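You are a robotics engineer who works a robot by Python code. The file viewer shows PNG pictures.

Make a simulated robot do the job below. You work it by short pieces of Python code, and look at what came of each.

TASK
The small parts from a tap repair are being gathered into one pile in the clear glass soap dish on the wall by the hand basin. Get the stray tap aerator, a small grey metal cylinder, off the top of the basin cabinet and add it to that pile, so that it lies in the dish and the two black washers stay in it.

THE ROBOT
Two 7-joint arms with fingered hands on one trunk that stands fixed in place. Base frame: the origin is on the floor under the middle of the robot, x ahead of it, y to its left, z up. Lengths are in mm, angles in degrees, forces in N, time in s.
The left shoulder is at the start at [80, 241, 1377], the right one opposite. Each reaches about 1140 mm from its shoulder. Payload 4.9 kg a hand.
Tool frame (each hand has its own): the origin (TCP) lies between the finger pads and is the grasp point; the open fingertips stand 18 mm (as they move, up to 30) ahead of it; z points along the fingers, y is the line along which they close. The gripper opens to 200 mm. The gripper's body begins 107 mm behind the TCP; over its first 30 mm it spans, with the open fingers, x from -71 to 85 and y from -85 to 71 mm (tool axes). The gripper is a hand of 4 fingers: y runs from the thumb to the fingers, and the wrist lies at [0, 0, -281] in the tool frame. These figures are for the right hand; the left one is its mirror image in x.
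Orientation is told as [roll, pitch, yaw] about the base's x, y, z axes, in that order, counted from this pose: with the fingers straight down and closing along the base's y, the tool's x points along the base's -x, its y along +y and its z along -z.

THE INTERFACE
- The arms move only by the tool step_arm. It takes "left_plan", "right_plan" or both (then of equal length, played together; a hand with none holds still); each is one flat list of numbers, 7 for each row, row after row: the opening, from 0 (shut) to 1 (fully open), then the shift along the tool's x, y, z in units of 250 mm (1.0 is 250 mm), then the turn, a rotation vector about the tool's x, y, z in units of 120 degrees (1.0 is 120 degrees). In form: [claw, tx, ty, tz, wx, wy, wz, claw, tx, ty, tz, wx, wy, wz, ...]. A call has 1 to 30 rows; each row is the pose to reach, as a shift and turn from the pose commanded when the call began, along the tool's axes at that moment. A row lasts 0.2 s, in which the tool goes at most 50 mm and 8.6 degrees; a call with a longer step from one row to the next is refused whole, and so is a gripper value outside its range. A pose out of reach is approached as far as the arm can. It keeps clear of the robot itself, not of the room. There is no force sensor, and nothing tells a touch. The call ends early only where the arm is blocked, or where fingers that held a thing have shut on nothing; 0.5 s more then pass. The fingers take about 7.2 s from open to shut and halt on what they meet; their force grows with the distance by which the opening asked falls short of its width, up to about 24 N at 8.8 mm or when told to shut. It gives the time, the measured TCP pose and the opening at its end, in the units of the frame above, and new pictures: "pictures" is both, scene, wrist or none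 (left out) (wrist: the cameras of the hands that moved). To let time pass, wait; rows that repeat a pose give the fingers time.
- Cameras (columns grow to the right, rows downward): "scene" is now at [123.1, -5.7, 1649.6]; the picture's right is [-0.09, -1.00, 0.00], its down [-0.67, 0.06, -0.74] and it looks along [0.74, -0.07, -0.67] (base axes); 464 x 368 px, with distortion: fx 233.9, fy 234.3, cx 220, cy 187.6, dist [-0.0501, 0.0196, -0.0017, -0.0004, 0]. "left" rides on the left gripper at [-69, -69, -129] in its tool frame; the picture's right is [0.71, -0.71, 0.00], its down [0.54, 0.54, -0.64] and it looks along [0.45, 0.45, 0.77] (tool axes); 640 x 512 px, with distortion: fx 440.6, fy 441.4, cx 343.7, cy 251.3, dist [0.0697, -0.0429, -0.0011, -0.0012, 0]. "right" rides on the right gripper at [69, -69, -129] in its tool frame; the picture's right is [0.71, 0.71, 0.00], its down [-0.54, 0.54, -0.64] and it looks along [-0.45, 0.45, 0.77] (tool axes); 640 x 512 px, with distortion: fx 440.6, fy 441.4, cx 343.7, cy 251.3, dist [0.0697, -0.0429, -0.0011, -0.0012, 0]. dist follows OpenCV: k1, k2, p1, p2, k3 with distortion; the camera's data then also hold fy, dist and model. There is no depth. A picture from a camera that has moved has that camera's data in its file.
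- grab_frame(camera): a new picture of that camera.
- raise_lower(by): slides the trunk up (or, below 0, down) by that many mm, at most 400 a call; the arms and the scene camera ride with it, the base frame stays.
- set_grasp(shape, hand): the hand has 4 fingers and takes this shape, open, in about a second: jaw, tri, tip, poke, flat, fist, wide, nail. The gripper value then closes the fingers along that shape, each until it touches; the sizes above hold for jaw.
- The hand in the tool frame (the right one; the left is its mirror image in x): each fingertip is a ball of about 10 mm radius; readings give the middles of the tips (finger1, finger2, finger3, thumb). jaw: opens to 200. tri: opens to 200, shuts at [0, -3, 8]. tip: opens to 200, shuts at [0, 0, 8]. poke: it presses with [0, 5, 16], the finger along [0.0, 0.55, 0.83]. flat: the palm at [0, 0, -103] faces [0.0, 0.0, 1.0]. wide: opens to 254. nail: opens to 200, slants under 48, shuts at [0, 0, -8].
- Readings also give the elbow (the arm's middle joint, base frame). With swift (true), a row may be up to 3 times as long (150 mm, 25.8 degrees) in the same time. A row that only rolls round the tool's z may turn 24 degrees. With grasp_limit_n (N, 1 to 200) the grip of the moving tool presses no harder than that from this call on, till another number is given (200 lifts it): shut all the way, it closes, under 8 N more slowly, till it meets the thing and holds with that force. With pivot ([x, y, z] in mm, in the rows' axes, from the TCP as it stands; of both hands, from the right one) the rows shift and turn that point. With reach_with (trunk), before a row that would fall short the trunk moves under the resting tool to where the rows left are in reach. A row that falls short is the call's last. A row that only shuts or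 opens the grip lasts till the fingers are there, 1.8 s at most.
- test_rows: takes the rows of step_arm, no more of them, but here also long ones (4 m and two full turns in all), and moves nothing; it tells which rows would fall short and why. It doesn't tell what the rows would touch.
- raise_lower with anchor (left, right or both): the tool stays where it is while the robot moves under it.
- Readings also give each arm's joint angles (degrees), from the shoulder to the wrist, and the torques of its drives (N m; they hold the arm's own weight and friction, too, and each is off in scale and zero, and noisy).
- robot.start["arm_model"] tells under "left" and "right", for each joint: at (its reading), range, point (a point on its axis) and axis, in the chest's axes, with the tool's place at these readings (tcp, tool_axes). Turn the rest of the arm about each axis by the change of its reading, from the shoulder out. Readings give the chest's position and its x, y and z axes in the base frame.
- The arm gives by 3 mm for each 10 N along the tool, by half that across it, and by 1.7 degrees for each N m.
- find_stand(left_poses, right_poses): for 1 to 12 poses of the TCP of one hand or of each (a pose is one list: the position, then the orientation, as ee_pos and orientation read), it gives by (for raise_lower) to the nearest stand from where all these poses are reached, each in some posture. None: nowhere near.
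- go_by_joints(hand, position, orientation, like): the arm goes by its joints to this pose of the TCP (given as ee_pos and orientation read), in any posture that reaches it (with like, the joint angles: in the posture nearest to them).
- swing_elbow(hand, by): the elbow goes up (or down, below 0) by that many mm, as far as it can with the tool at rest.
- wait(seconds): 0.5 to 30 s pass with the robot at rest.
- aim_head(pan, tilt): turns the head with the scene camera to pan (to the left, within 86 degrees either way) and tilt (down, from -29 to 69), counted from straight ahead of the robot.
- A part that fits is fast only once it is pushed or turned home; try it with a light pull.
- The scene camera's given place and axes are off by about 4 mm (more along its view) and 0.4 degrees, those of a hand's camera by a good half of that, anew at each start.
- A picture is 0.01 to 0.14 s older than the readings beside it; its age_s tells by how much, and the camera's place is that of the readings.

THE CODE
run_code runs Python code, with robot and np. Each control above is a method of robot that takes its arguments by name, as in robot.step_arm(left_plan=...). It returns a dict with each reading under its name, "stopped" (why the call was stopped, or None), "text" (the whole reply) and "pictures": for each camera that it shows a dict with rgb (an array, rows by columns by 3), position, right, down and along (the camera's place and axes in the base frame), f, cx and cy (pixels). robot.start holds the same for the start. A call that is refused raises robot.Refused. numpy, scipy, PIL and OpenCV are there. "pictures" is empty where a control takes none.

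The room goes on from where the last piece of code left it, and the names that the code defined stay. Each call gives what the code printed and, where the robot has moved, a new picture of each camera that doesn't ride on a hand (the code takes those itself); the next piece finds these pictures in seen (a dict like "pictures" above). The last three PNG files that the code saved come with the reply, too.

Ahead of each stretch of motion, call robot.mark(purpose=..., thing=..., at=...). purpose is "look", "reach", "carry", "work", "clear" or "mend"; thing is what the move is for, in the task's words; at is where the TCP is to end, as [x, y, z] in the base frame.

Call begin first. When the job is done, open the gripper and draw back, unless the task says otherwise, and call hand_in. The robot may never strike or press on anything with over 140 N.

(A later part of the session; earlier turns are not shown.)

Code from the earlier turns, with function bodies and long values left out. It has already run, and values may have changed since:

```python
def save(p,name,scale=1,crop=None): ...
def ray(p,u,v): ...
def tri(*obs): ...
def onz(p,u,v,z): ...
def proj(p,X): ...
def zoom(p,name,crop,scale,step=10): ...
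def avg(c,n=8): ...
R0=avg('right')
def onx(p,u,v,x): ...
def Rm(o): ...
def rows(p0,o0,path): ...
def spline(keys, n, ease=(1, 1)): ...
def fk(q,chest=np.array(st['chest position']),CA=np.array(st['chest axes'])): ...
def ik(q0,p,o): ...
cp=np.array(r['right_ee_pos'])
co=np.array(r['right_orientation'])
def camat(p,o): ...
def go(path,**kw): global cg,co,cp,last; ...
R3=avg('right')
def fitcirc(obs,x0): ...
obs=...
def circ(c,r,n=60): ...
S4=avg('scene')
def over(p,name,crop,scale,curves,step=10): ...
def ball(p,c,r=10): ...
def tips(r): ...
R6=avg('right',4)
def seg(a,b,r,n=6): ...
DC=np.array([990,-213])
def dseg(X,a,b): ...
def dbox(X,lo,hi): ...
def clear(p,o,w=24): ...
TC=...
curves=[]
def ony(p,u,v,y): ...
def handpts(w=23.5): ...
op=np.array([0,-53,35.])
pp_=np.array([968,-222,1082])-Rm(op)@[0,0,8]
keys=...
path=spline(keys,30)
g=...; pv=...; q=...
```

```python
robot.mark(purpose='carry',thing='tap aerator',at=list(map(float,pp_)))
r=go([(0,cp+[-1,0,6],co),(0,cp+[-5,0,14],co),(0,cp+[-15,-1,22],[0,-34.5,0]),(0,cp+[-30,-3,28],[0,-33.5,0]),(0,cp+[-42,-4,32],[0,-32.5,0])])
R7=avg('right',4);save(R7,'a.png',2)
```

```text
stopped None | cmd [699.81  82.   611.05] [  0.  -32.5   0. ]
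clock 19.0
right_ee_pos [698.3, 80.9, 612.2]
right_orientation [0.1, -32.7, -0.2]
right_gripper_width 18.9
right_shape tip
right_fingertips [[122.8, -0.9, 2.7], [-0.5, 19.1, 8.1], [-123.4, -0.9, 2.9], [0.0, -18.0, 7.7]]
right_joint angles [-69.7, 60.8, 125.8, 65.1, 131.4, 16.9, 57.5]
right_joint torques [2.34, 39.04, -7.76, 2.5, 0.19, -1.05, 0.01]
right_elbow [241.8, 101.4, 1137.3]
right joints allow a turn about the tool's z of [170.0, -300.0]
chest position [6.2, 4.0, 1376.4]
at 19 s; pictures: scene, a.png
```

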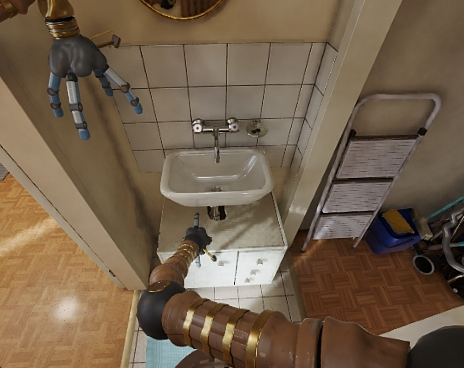

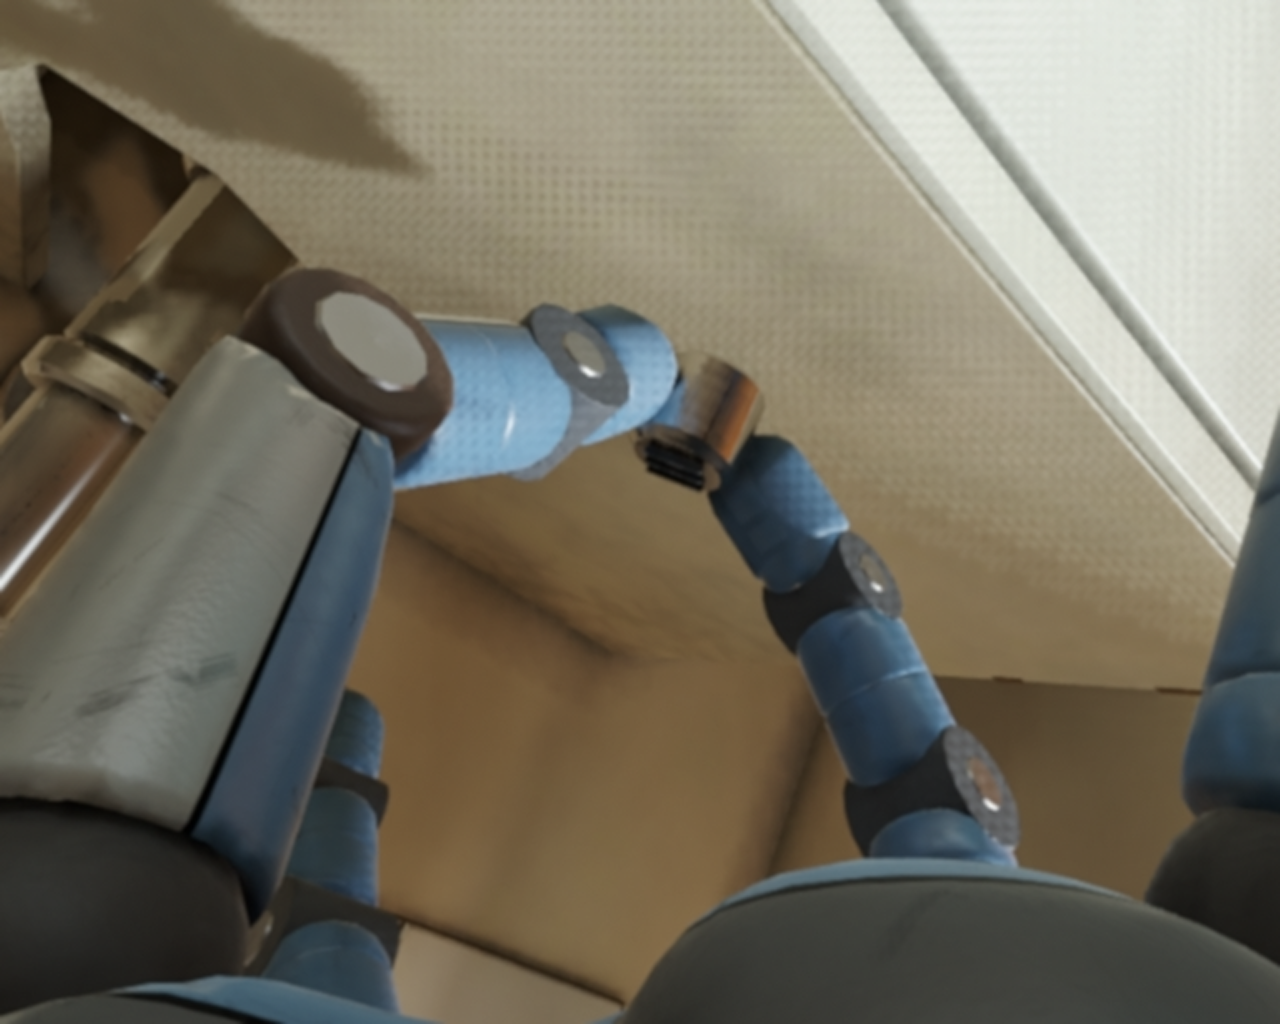

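```python
op=np.array([0,-52,37.])
pp_=np.array([962,-222,1080])-Rm(op)@[0,0,8]
keys=[(0,cp,co),(0,[665,74,626],[0,-29.5,0]),(0,[608,36,668],[0,-22,0]),(0,[562,-60,765],[0,-13,3]),(0,[565,-150,900],[0,-14,10]),(0,[660,-215,1040],[0,-28,21]),(0,[830,-232,1098],[0,-45,32]),(0,pp_,op)]
path=spline(keys,30)
print(min(min(clear(p,o).values()) for g,p,o in path))
t=robot.test_rows(right_plan=rows(cp,co,path))['text'];print(t)
assert t.startswith('every row')
robot.mark(purpose='carry',thing='tap aerator',at=list(map(float,pp_)))
r=go(path)
R8=avg('right');S8=avg('scene');save(R8,'a.png',2);zoom(S8,'b.png',(200,40,360,190),6)
```

```text
15.5
every row is in reach
right fingertips at the last pose, as now bent (base frame): [[898.0, -271.0, 987.0], [949.0, -208.0, 1082.0], [1018.0, -180.0, 1182.0], [972.0, -237.0, 1082.0]]
stopped None | cmd [ 956.97 -225.79 1084.93] [  0. -52.  37.]
clock 25.4
right_ee_pos [955.6, -227.2, 1088.8]
right_orientation [0.0, -52.0, 37.2]
right_gripper_width 20.9
right_shape tip
right_fingertips [[117.9, 0.8, 4.6], [0.3, 18.7, 6.8], [-118.5, 0.7, 5.3], [0.7, -18.3, 7.9]]
right_joint angles [-28.4, 84.9, 98.0, 80.0, 146.4, 84.2, -6.7]
right_joint torques [1.81, 46.57, -10.79, 0.4, 1.4, 0.0, -0.13]
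right_elbow [491.0, -65.2, 1331.7]
right joints allow a turn about the tool's z of [200.0, -180.0]
chest position [6.9, 0.9, 1376.3]
at 25 s; pictures: scene, a.png, b.png
```

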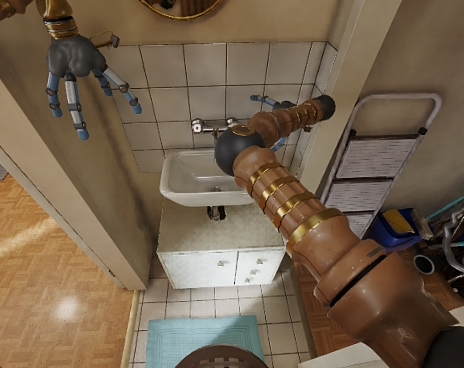

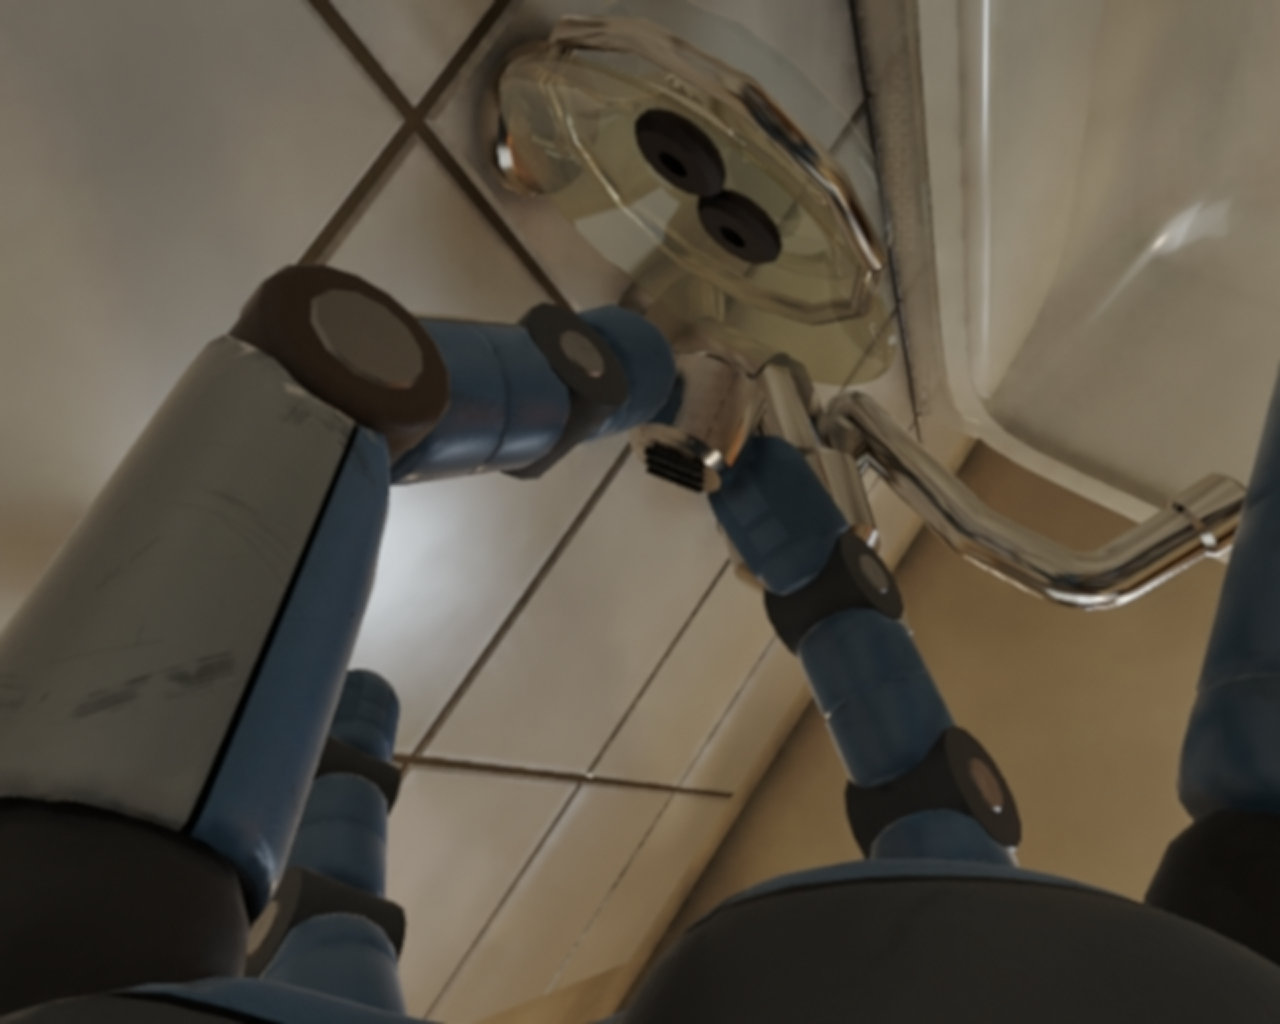

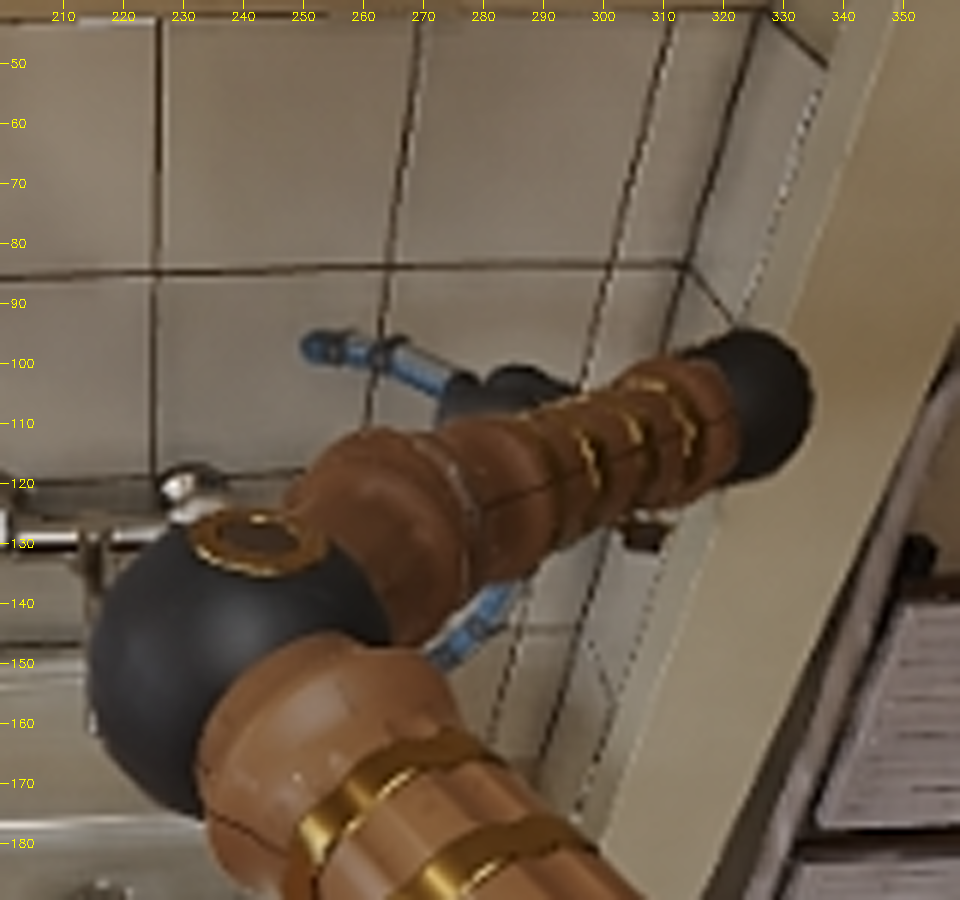

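```python
W1=tri((R0,281.7,283.4),(R3,134.3,349),(R8,340,76.5));W2=tri((R0,298.3,287.6),(R3,158,355.2),(R8,370,113.3));print(W1,W2)
print('wall',tri((R0,245,310.5),(R8,207,60)))
print(R8['position'])
cs=[circ([989.4,-213.4,1044.5],51.5),circ(W1[0],11),circ(W2[0],11)]
B=dict(R8,rgb=np.clip(R8['rgb']*1.6,0,255).astype(np.uint8))
over(B,'a.png',(230,0,470,220),5,cs);zoom(B,'b.png',(230,0,470,220),5)
```

```text
(array([1004.9, -218.4, 1026.9]), [0.8, 0.8, 1.4]) (array([ 995.3, -196.5, 1026.5]), [0.9, 0.7, 1.3])
wall (array([1055.8, -236.9, 1054.7]), [0.0, 0.0])
[ 883.4 -369.5 1113.2]
at 25 s; pictures: a.png, b.png
```

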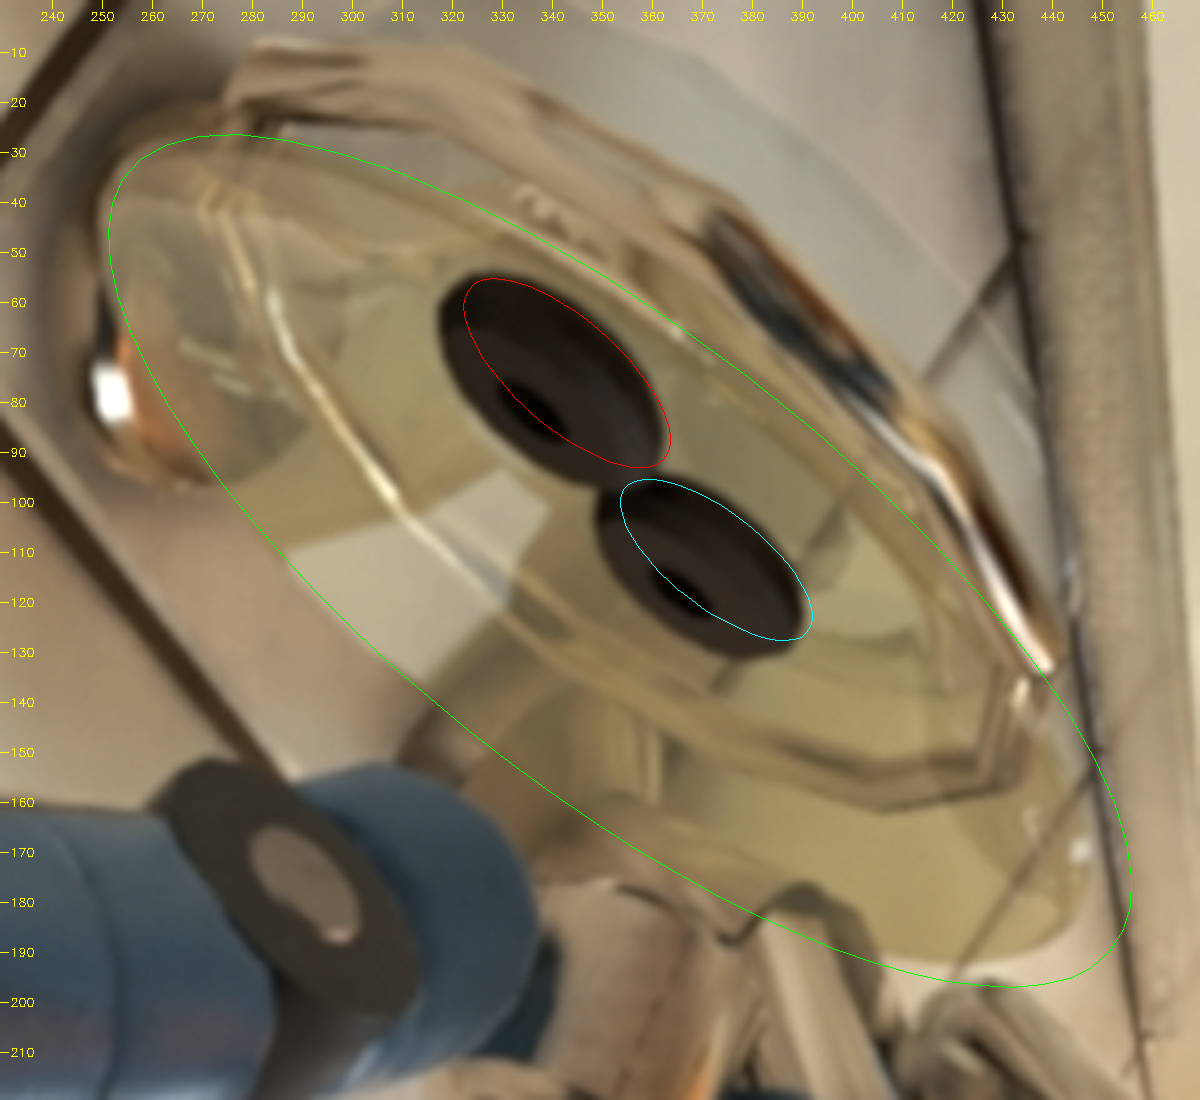

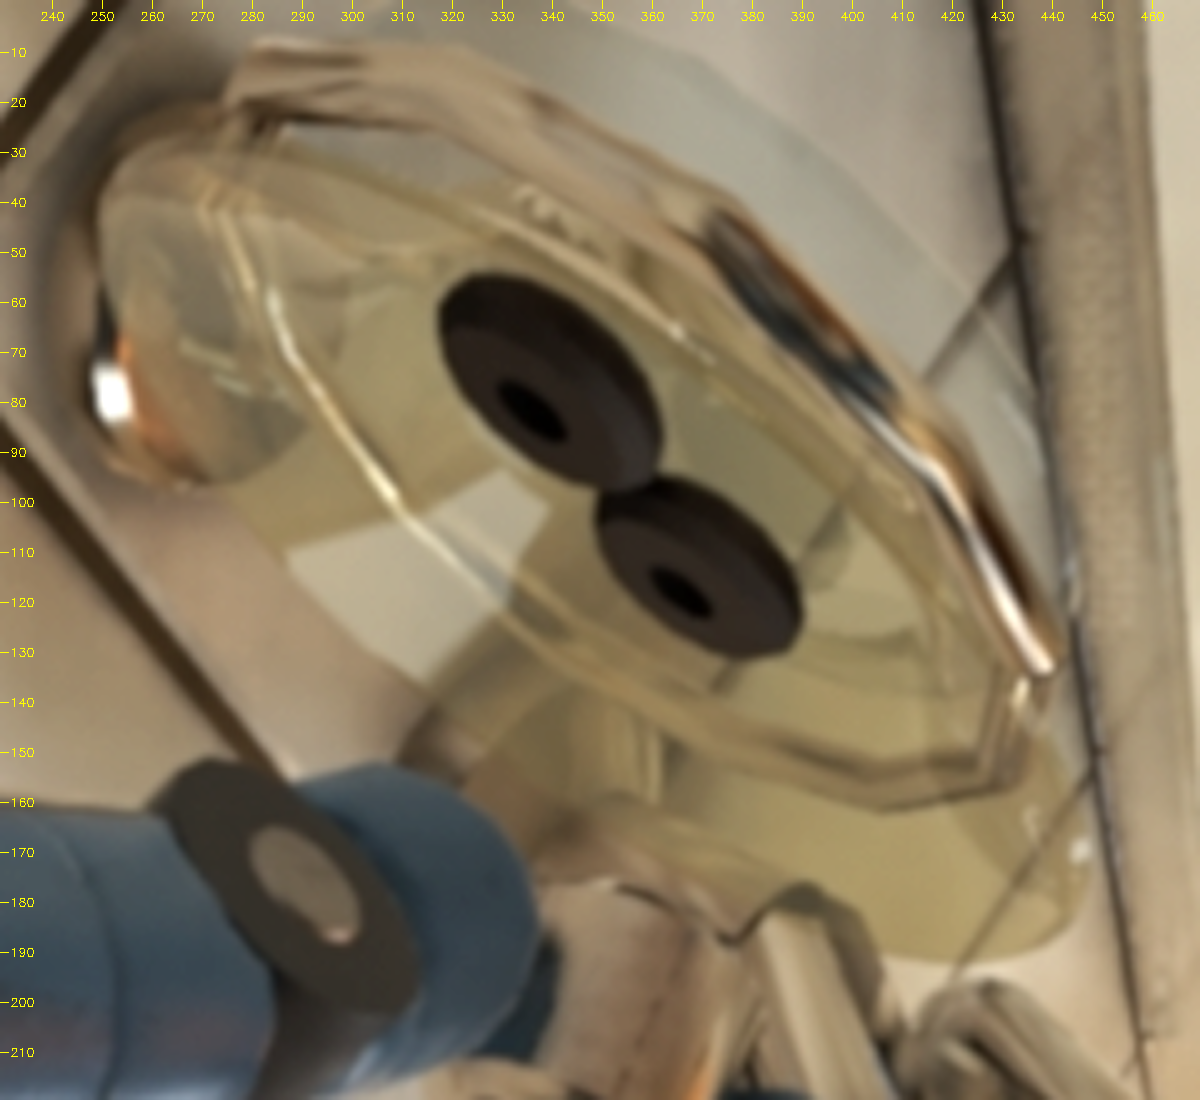

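```python
obs2=obs+[(R8,*q) for q in [(249.5,45),(258,29),(275,27),(300,32),(287,110),(312,137),(420,192),(438,188),(447.5,172),(444,155)]]
x,f=fitcirc(obs2,[990,-212,1045,52]);print(x,f)
DC=x[:2]
of=np.array([0,-52,41.])
pf=np.array([979,-220.3,1046.5])-Rm(of)@[0,0,8]
print(clear(pf,of,19),clear(pf,of,23.5))
path=spline([(0,cp,co),(0,pf+[-5,-1.5,16],[0,-52,40]),(0,pf,of)],7)
print([clear(p,o,19)['dish'] for g,p,o in path])
robot.mark(purpose='carry',thing='tap aerator',at=list(map(float,pf)))
r=go(path)
T=tips(r);print(T,(T[1]+T[3])/2)
R9=avg('right');B=dict(R9,rgb=np.clip(R9['rgb']*1.5,0,255).astype(np.uint8))
cs=[circ(x[:3],x[3]),circ(W1[0],11),circ(W2[0],11)]
save(B,'a.png',2);over(B,'b.png',(200,80,500,340),4,cs)
```

```text
[ 991.93 -212.66 1043.58   51.16] [-0.1  0.6  2.5  2.2  0.8 -0.7 -0.7 -1.   2.3  1.5  0.4 -1.2  0.2  0.1 -0.1 -0.8 -1.  -1.5  2.1 -1.  -1.9 -1.5 -1.3]
{'dish': 2.0, 'wall': 15.1, 'tap': 67.1, 'jamb': 38.9, 'basin': 36.5, 'cab': 374.2} {'dish': 0.3, 'wall': 15.1, 'tap': 64.5, 'jamb': 38.9, 'basin': 36.5, 'cab': 374.2}
[23.2, 19.4, 16.0, 12.3, 8.1, 3.8, 2.0]
stopped None | cmd [ 974.24 -224.44 1051.43] [  0. -52.  41.]
clock 27.3
right_ee_pos [973.5, -225.7, 1052.9]
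right_orientation [-0.4, -52.3, 41.2]
right_gripper_width 19.0
right_shape tip
right_fingertips [[123.1, -0.1, 3.9], [0.3, 18.7, 6.8], [-121.7, -0.2, 3.0], [0.4, -17.7, 7.5]]
right_joint angles [-24.0, 83.9, 101.6, 72.0, 145.7, 81.9, -10.5]
right_joint torques [1.88, 49.44, -10.02, -0.5, 1.24, 0.05, -0.06]
right_elbow [503.0, -97.2, 1321.3]
right joints allow a turn about the tool's z of [200.0, -170.0]
chest position [8.0, 1.1, 1378.5]
[[ 919.26 -273.35  953.12]
 [ 965.2  -208.17 1048.42]
 [1031.43 -175.28 1147.36]
 [ 989.4  -235.37 1048.07]] [ 977.3  -221.77 1048.25]
at 27 s; pictures: scene, a.png, b.png
```

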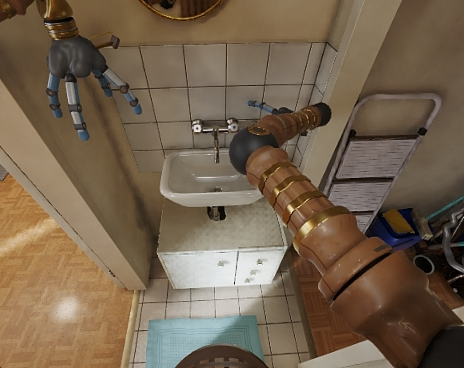

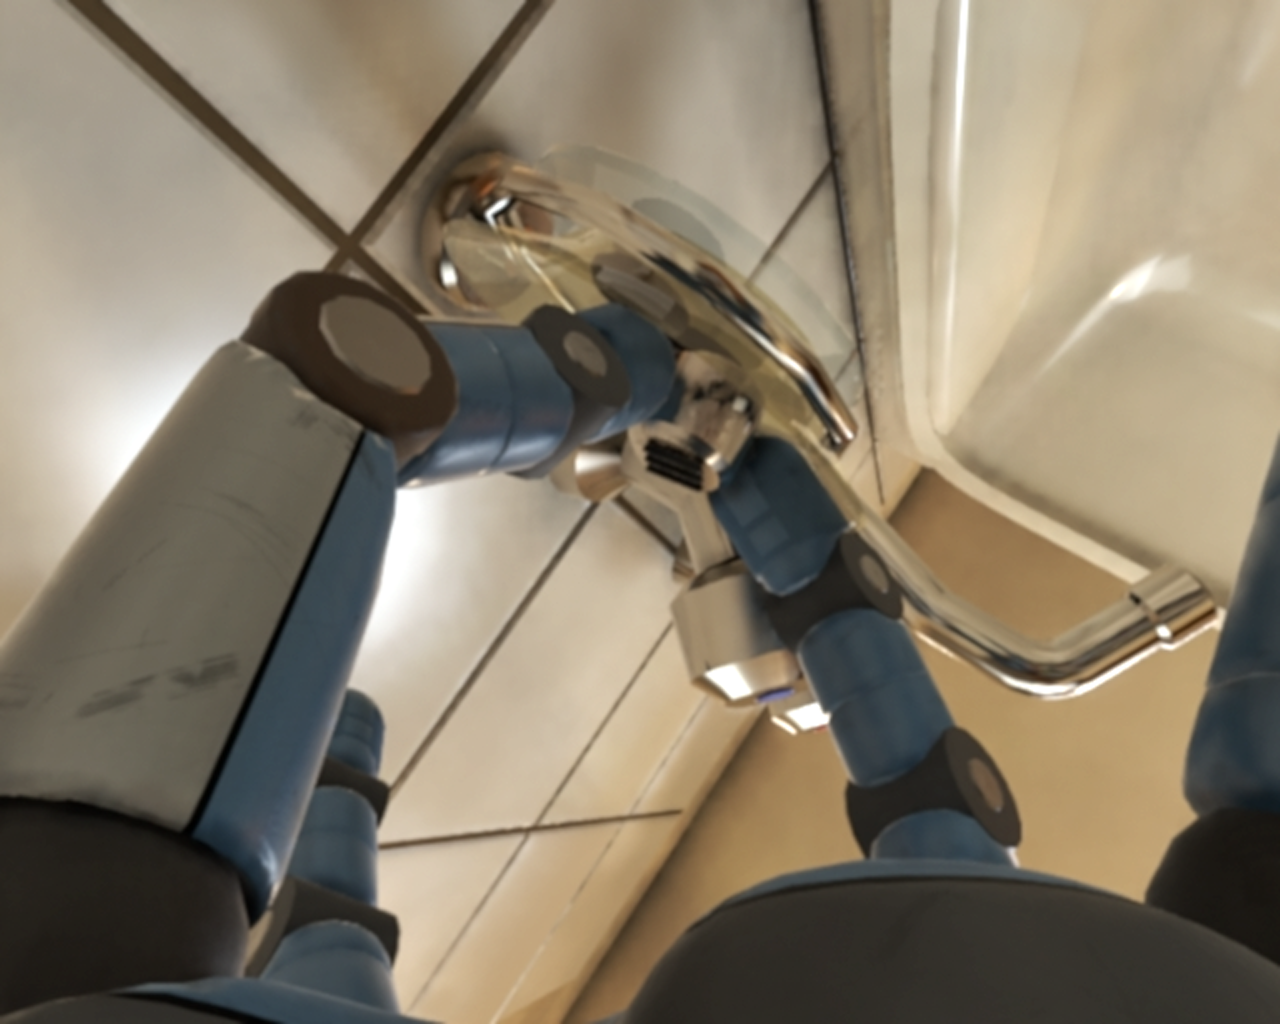

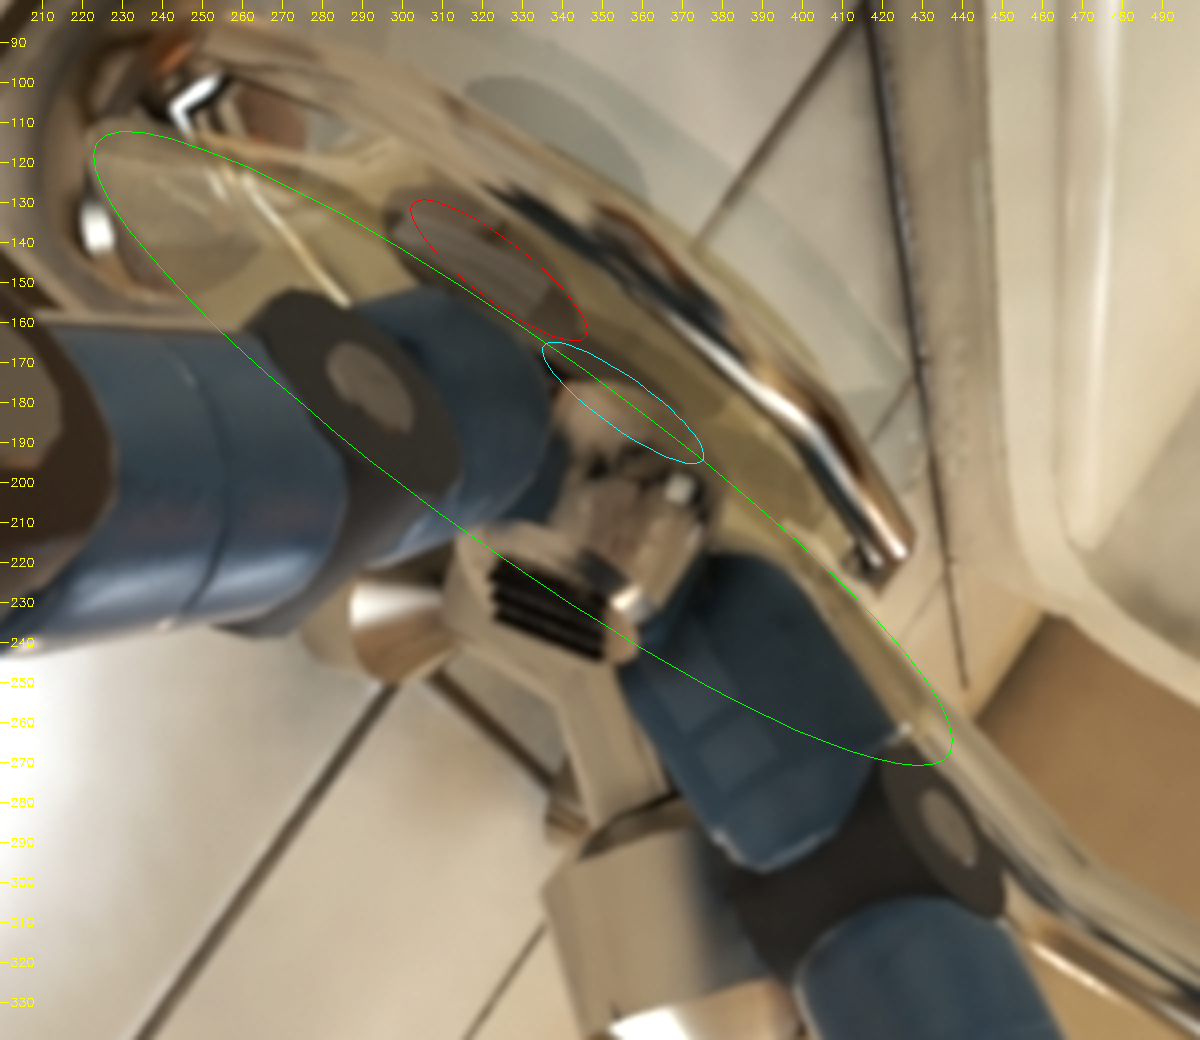

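```python
d=np.array([2.8,2.0,-3.0])
pm=np.array(last['right_ee_pos'])+d
print(clear(pm,last['right_orientation'],19),clear(pm,last['right_orientation'],23.5))
p2=cp+d
robot.mark(purpose='carry',thing='tap aerator',at=list(map(float,p2)))
r=go([(0,cp+d*.6,of),(0,p2,of),(.14,p2,of)])
T=tips(r);print(T,(T[1]+T[3])/2)
R10=avg('right');B=dict(R10,rgb=np.clip(R10['rgb']*1.5,0,255).astype(np.uint8))
over(B,'b.png',(200,80,500,340),4,cs)
```

```text
{'dish': 1.3, 'wall': 13.8, 'tap': 66.2, 'jamb': 39.8, 'basin': 34.3, 'cab': 372.1} {'dish': -0.4, 'wall': 13.8, 'tap': 63.6, 'jamb': 39.8, 'basin': 34.3, 'cab': 372.1}
stopped None | cmd [ 977.04 -222.44 1048.43] [  0. -52.  41.]
clock 29.0
right_ee_pos [977.2, -225.9, 1050.1]
right_orientation [-0.2, -52.4, 41.1]
right_gripper_width 27.2
right_shape tip
right_fingertips [[123.9, 0.0, 3.3], [-2.0, 23.6, 8.1], [-123.4, 0.3, 2.0], [0.5, -21.4, 7.3]]
right_joint angles [-23.8, 83.8, 101.7, 71.1, 145.7, 81.2, -10.2]
right_joint torques [1.61, 47.7, -9.69, -1.05, 1.04, 0.24, -0.07]
right_elbow [501.6, -96.2, 1320.5]
right joints allow a turn about the tool's z of [200.0, -170.0]
chest position [8.0, 1.0, 1378.4]
[[ 922.21 -273.89  949.92]
 [ 967.51 -203.07 1046.69]
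 [1034.94 -175.14 1146.65]
 [ 995.37 -238.48 1045.3 ]] [ 981.44 -220.78 1045.99]
at 29 s; pictures: scene, b.png
```

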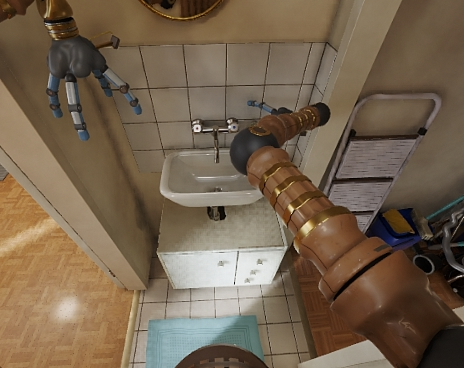

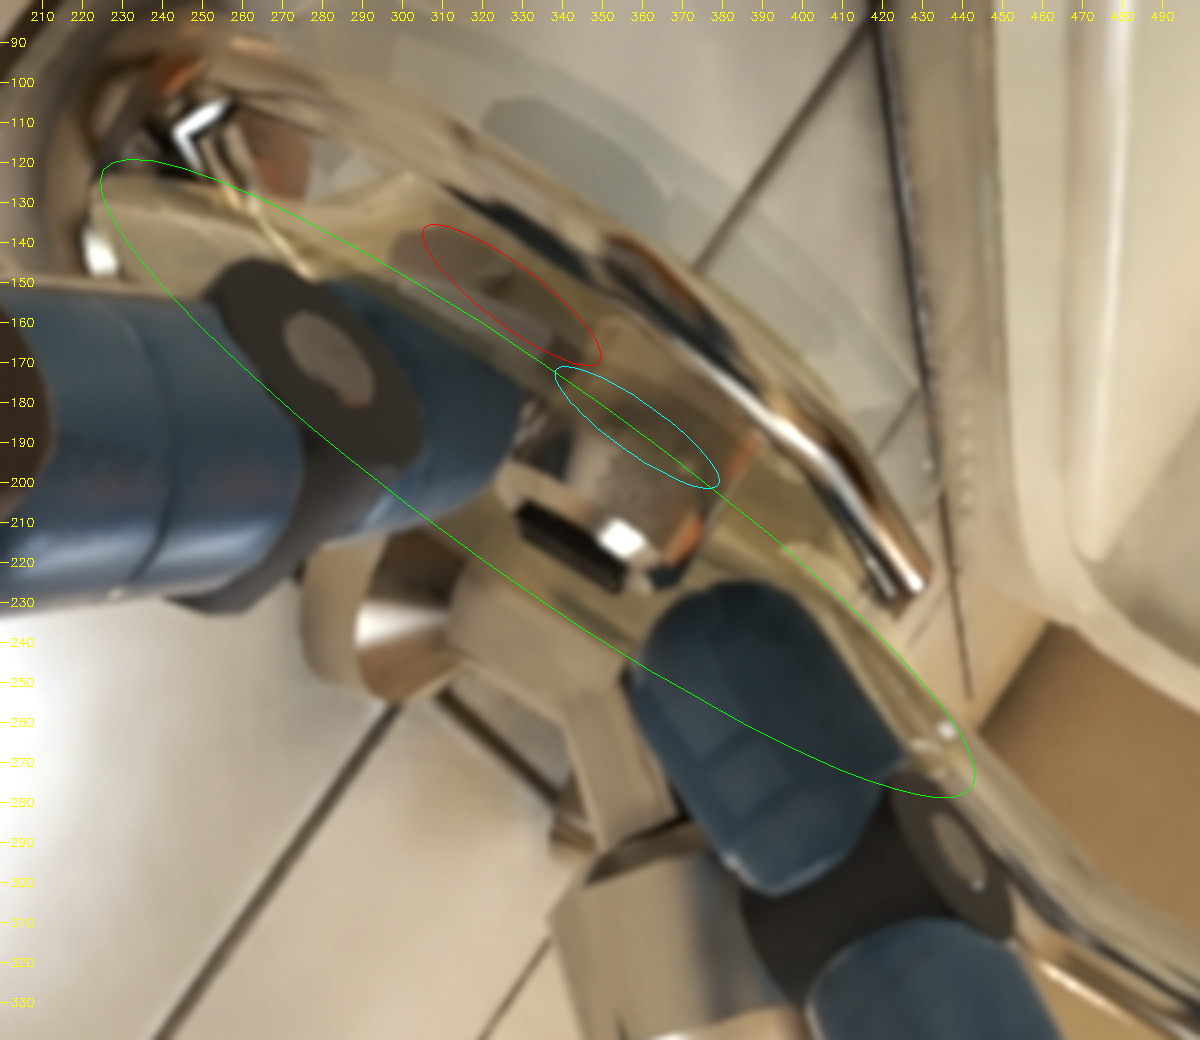

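```python
oe=np.array([0,-28,15.]);pe=np.array([800,-240,1170.])
print(proj(camat(pe,oe),[990,-213,1030]))
path=spline([(.14,cp,co),(.14,cp+[-4,-1,28],co),(.25,[915,-232,1130],[0,-44,32]),(.4,pe,oe)],13)
path=[(.14 if i<2 else min(.14+.028*(i-1),.45),p,o) for i,(g,p,o) in enumerate(path)]
print([min(clear(p,o,g*100+9.5).values()) for g,p,o in path])
t=robot.test_rows(right_plan=rows(cp,co,path))['text'];assert t.startswith('every row'),t
robot.mark(purpose='clear',thing='tap aerator',at=list(map(float,pe)))
r=go(path)
R11=avg('right');B=dict(R11,rgb=np.clip(R11['rgb']*1.4,0,255).astype(np.uint8))
u,v=proj(R11,[990,-213,1033])[0].astype(int)
save(R11,'a.png',2);over(B,'b.png',(u-90,v-80,u+90,v+80),6,cs)
```

```text
[[234.09 125.05]]
[4.6, 15.3, 21.2, 30.8, 42.4, 54.0, 65.7, 78.2, 91.5, 96.2, 101.9, 107.0, 107.6]
stopped None | cmd [ 800. -240. 1170.] [  0. -28.  15.]
clock 32.3
right_ee_pos [797.7, -242.8, 1173.6]
right_orientation [0.0, -28.4, 14.9]
right_gripper_width 90.9
right_shape tip
right_fingertips [[145.9, -0.2, -12.6], [0.2, 54.1, 7.8], [-144.8, 0.1, -11.3], [-0.4, -54.7, 8.7]]
right_joint angles [-46.7, 93.8, 86.8, 106.0, 113.2, 84.4, 14.8]
right_joint torques [2.66, 38.19, -11.79, -0.86, 0.72, -0.49, -0.06]
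right_elbow [413.5, 53.1, 1406.5]
right joints allow a turn about the tool's z of [160.0, -210.0]
chest position [6.7, 2.5, 1371.9]
at 32 s; pictures: scene, a.png, b.png
```

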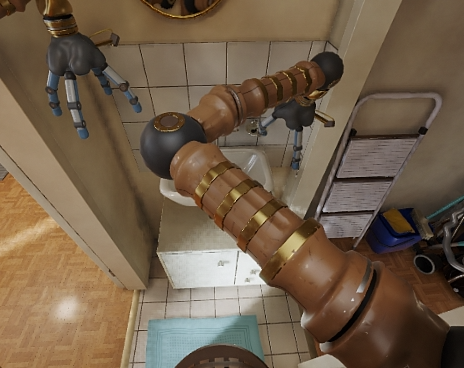

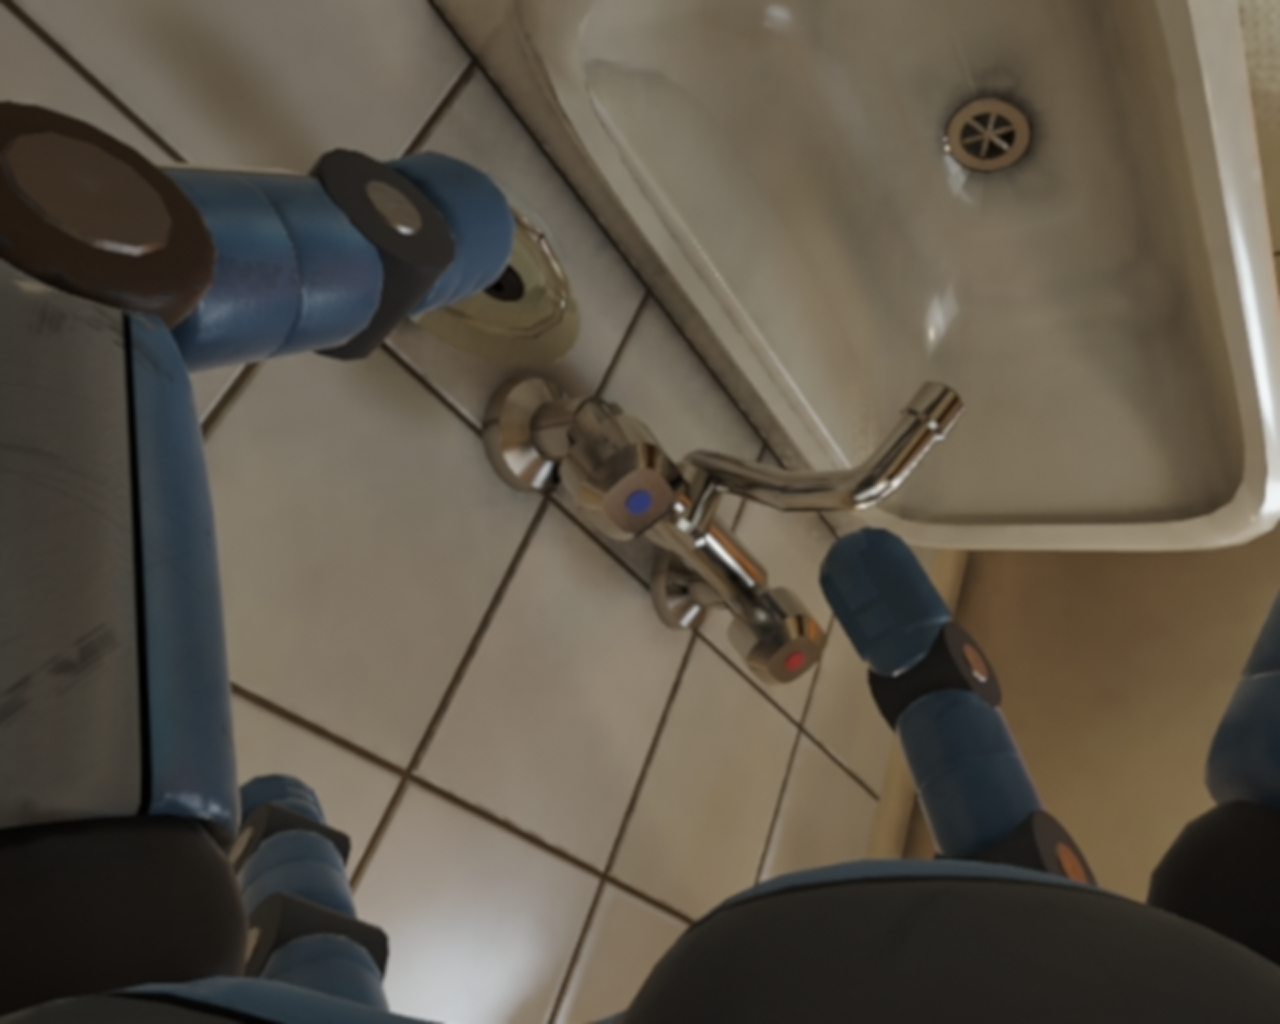

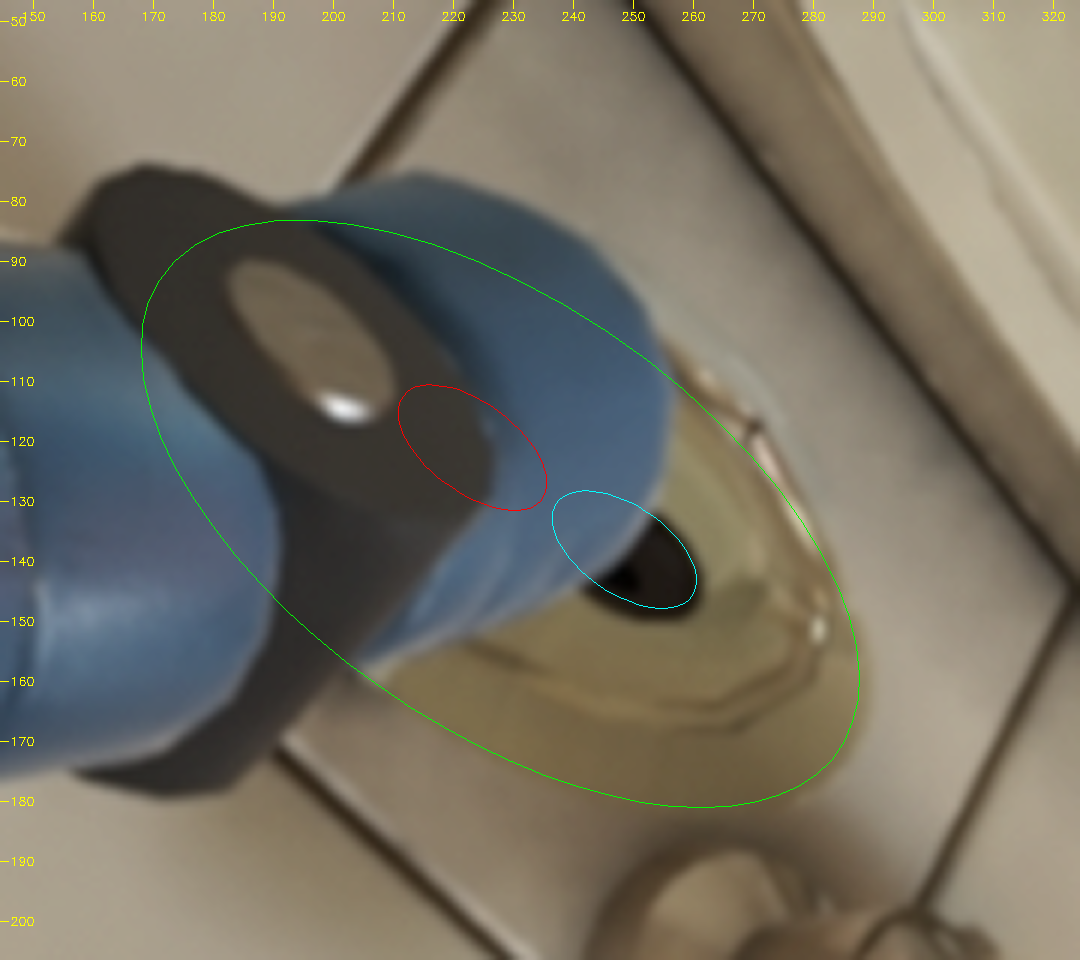

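```python
oe=np.array([0,-14,8.]);pe=np.array([765,-265,1215.])
print(proj(camat(pe,oe),[990,-213,1030]))
path=spline([(cg,cp,co),(1,pe,oe)],10)
path=[(min(cg+.03*(i+1),1) if i<9 else 1,p,o) for i,(g,p,o) in enumerate(path)]
robot.mark(purpose='clear',thing='tap aerator',at=list(map(float,pe)))
r=go(path)
R12=avg('right');B=dict(R12,rgb=np.clip(R12['rgb']*1.5,0,255).astype(np.uint8))
u,v=proj(R12,[990,-213,1033])[0].astype(int)
save(R12,'a.png',2);over(B,'b.png',(u-80,v-70,u+80,v+70),7,cs[:1])
```

```text
[[228.78 198.07]]
stopped None | cmd [ 765. -265. 1215.] [  0. -14.   8.]
clock 34.8
right_ee_pos [764.2, -266.4, 1214.9]
right_orientation [0.1, -14.1, 7.9]
right_gripper_width 165.6
right_shape tip
right_fingertips [[145.9, -0.2, -12.6], [-0.2, 97.2, 8.1], [-144.8, 0.1, -11.3], [-0.4, -98.0, 8.3]]
right_joint angles [-44.0, 96.5, 81.1, 99.3, 95.1, 91.3, 26.9]
right_joint torques [1.23, 40.06, -11.71, -1.98, 0.36, -0.31, -0.04]
right_elbow [426.6, 39.7, 1428.4]
right joints allow a turn about the tool's z of [140.0, -200.0]
chest position [6.8, 2.5, 1371.9]
at 35 s; pictures: scene, a.png, b.png
```

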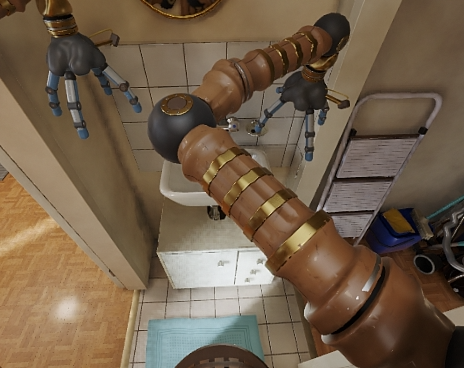

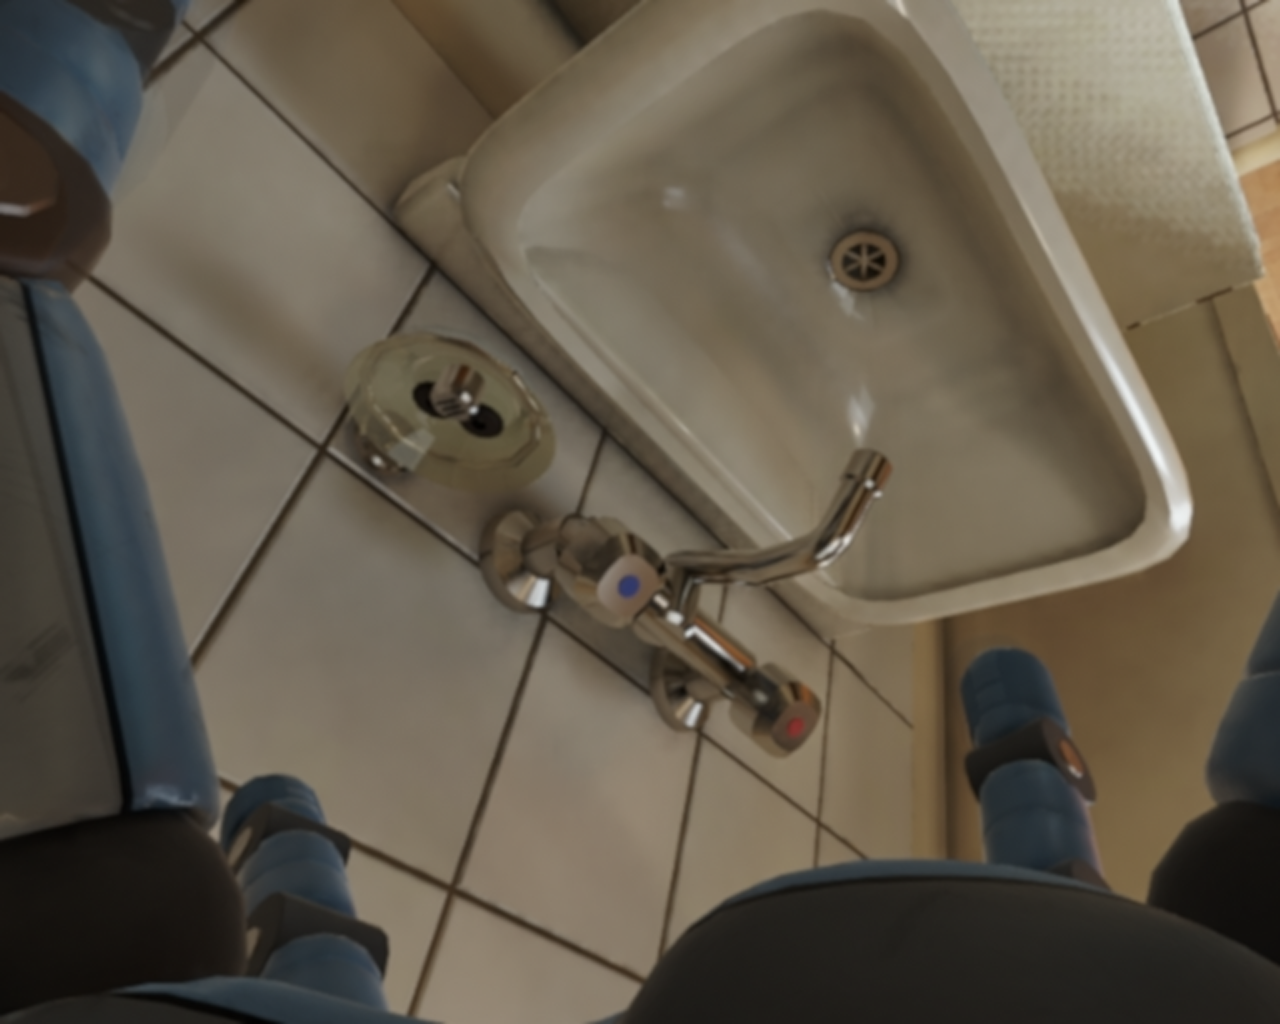

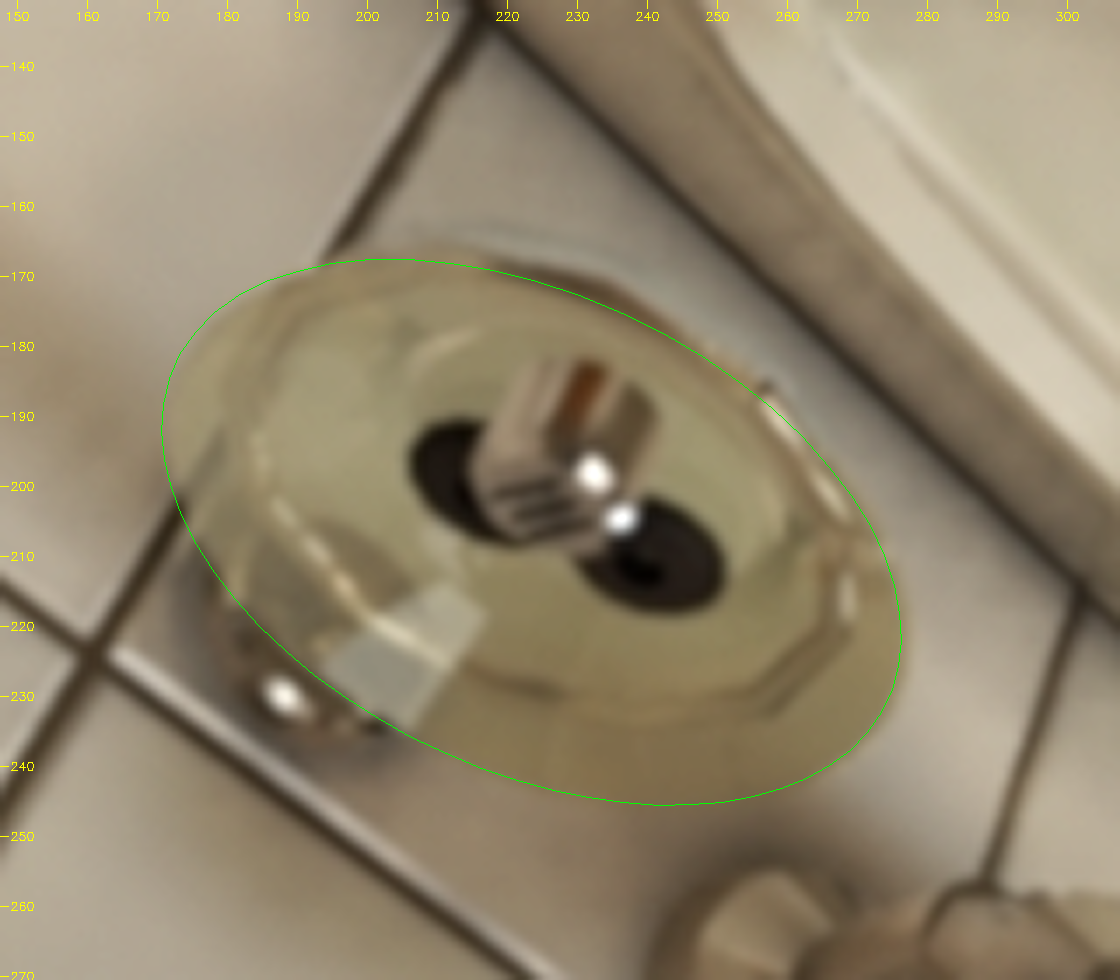

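Request:
hand_in()

```text
Handed in.
```

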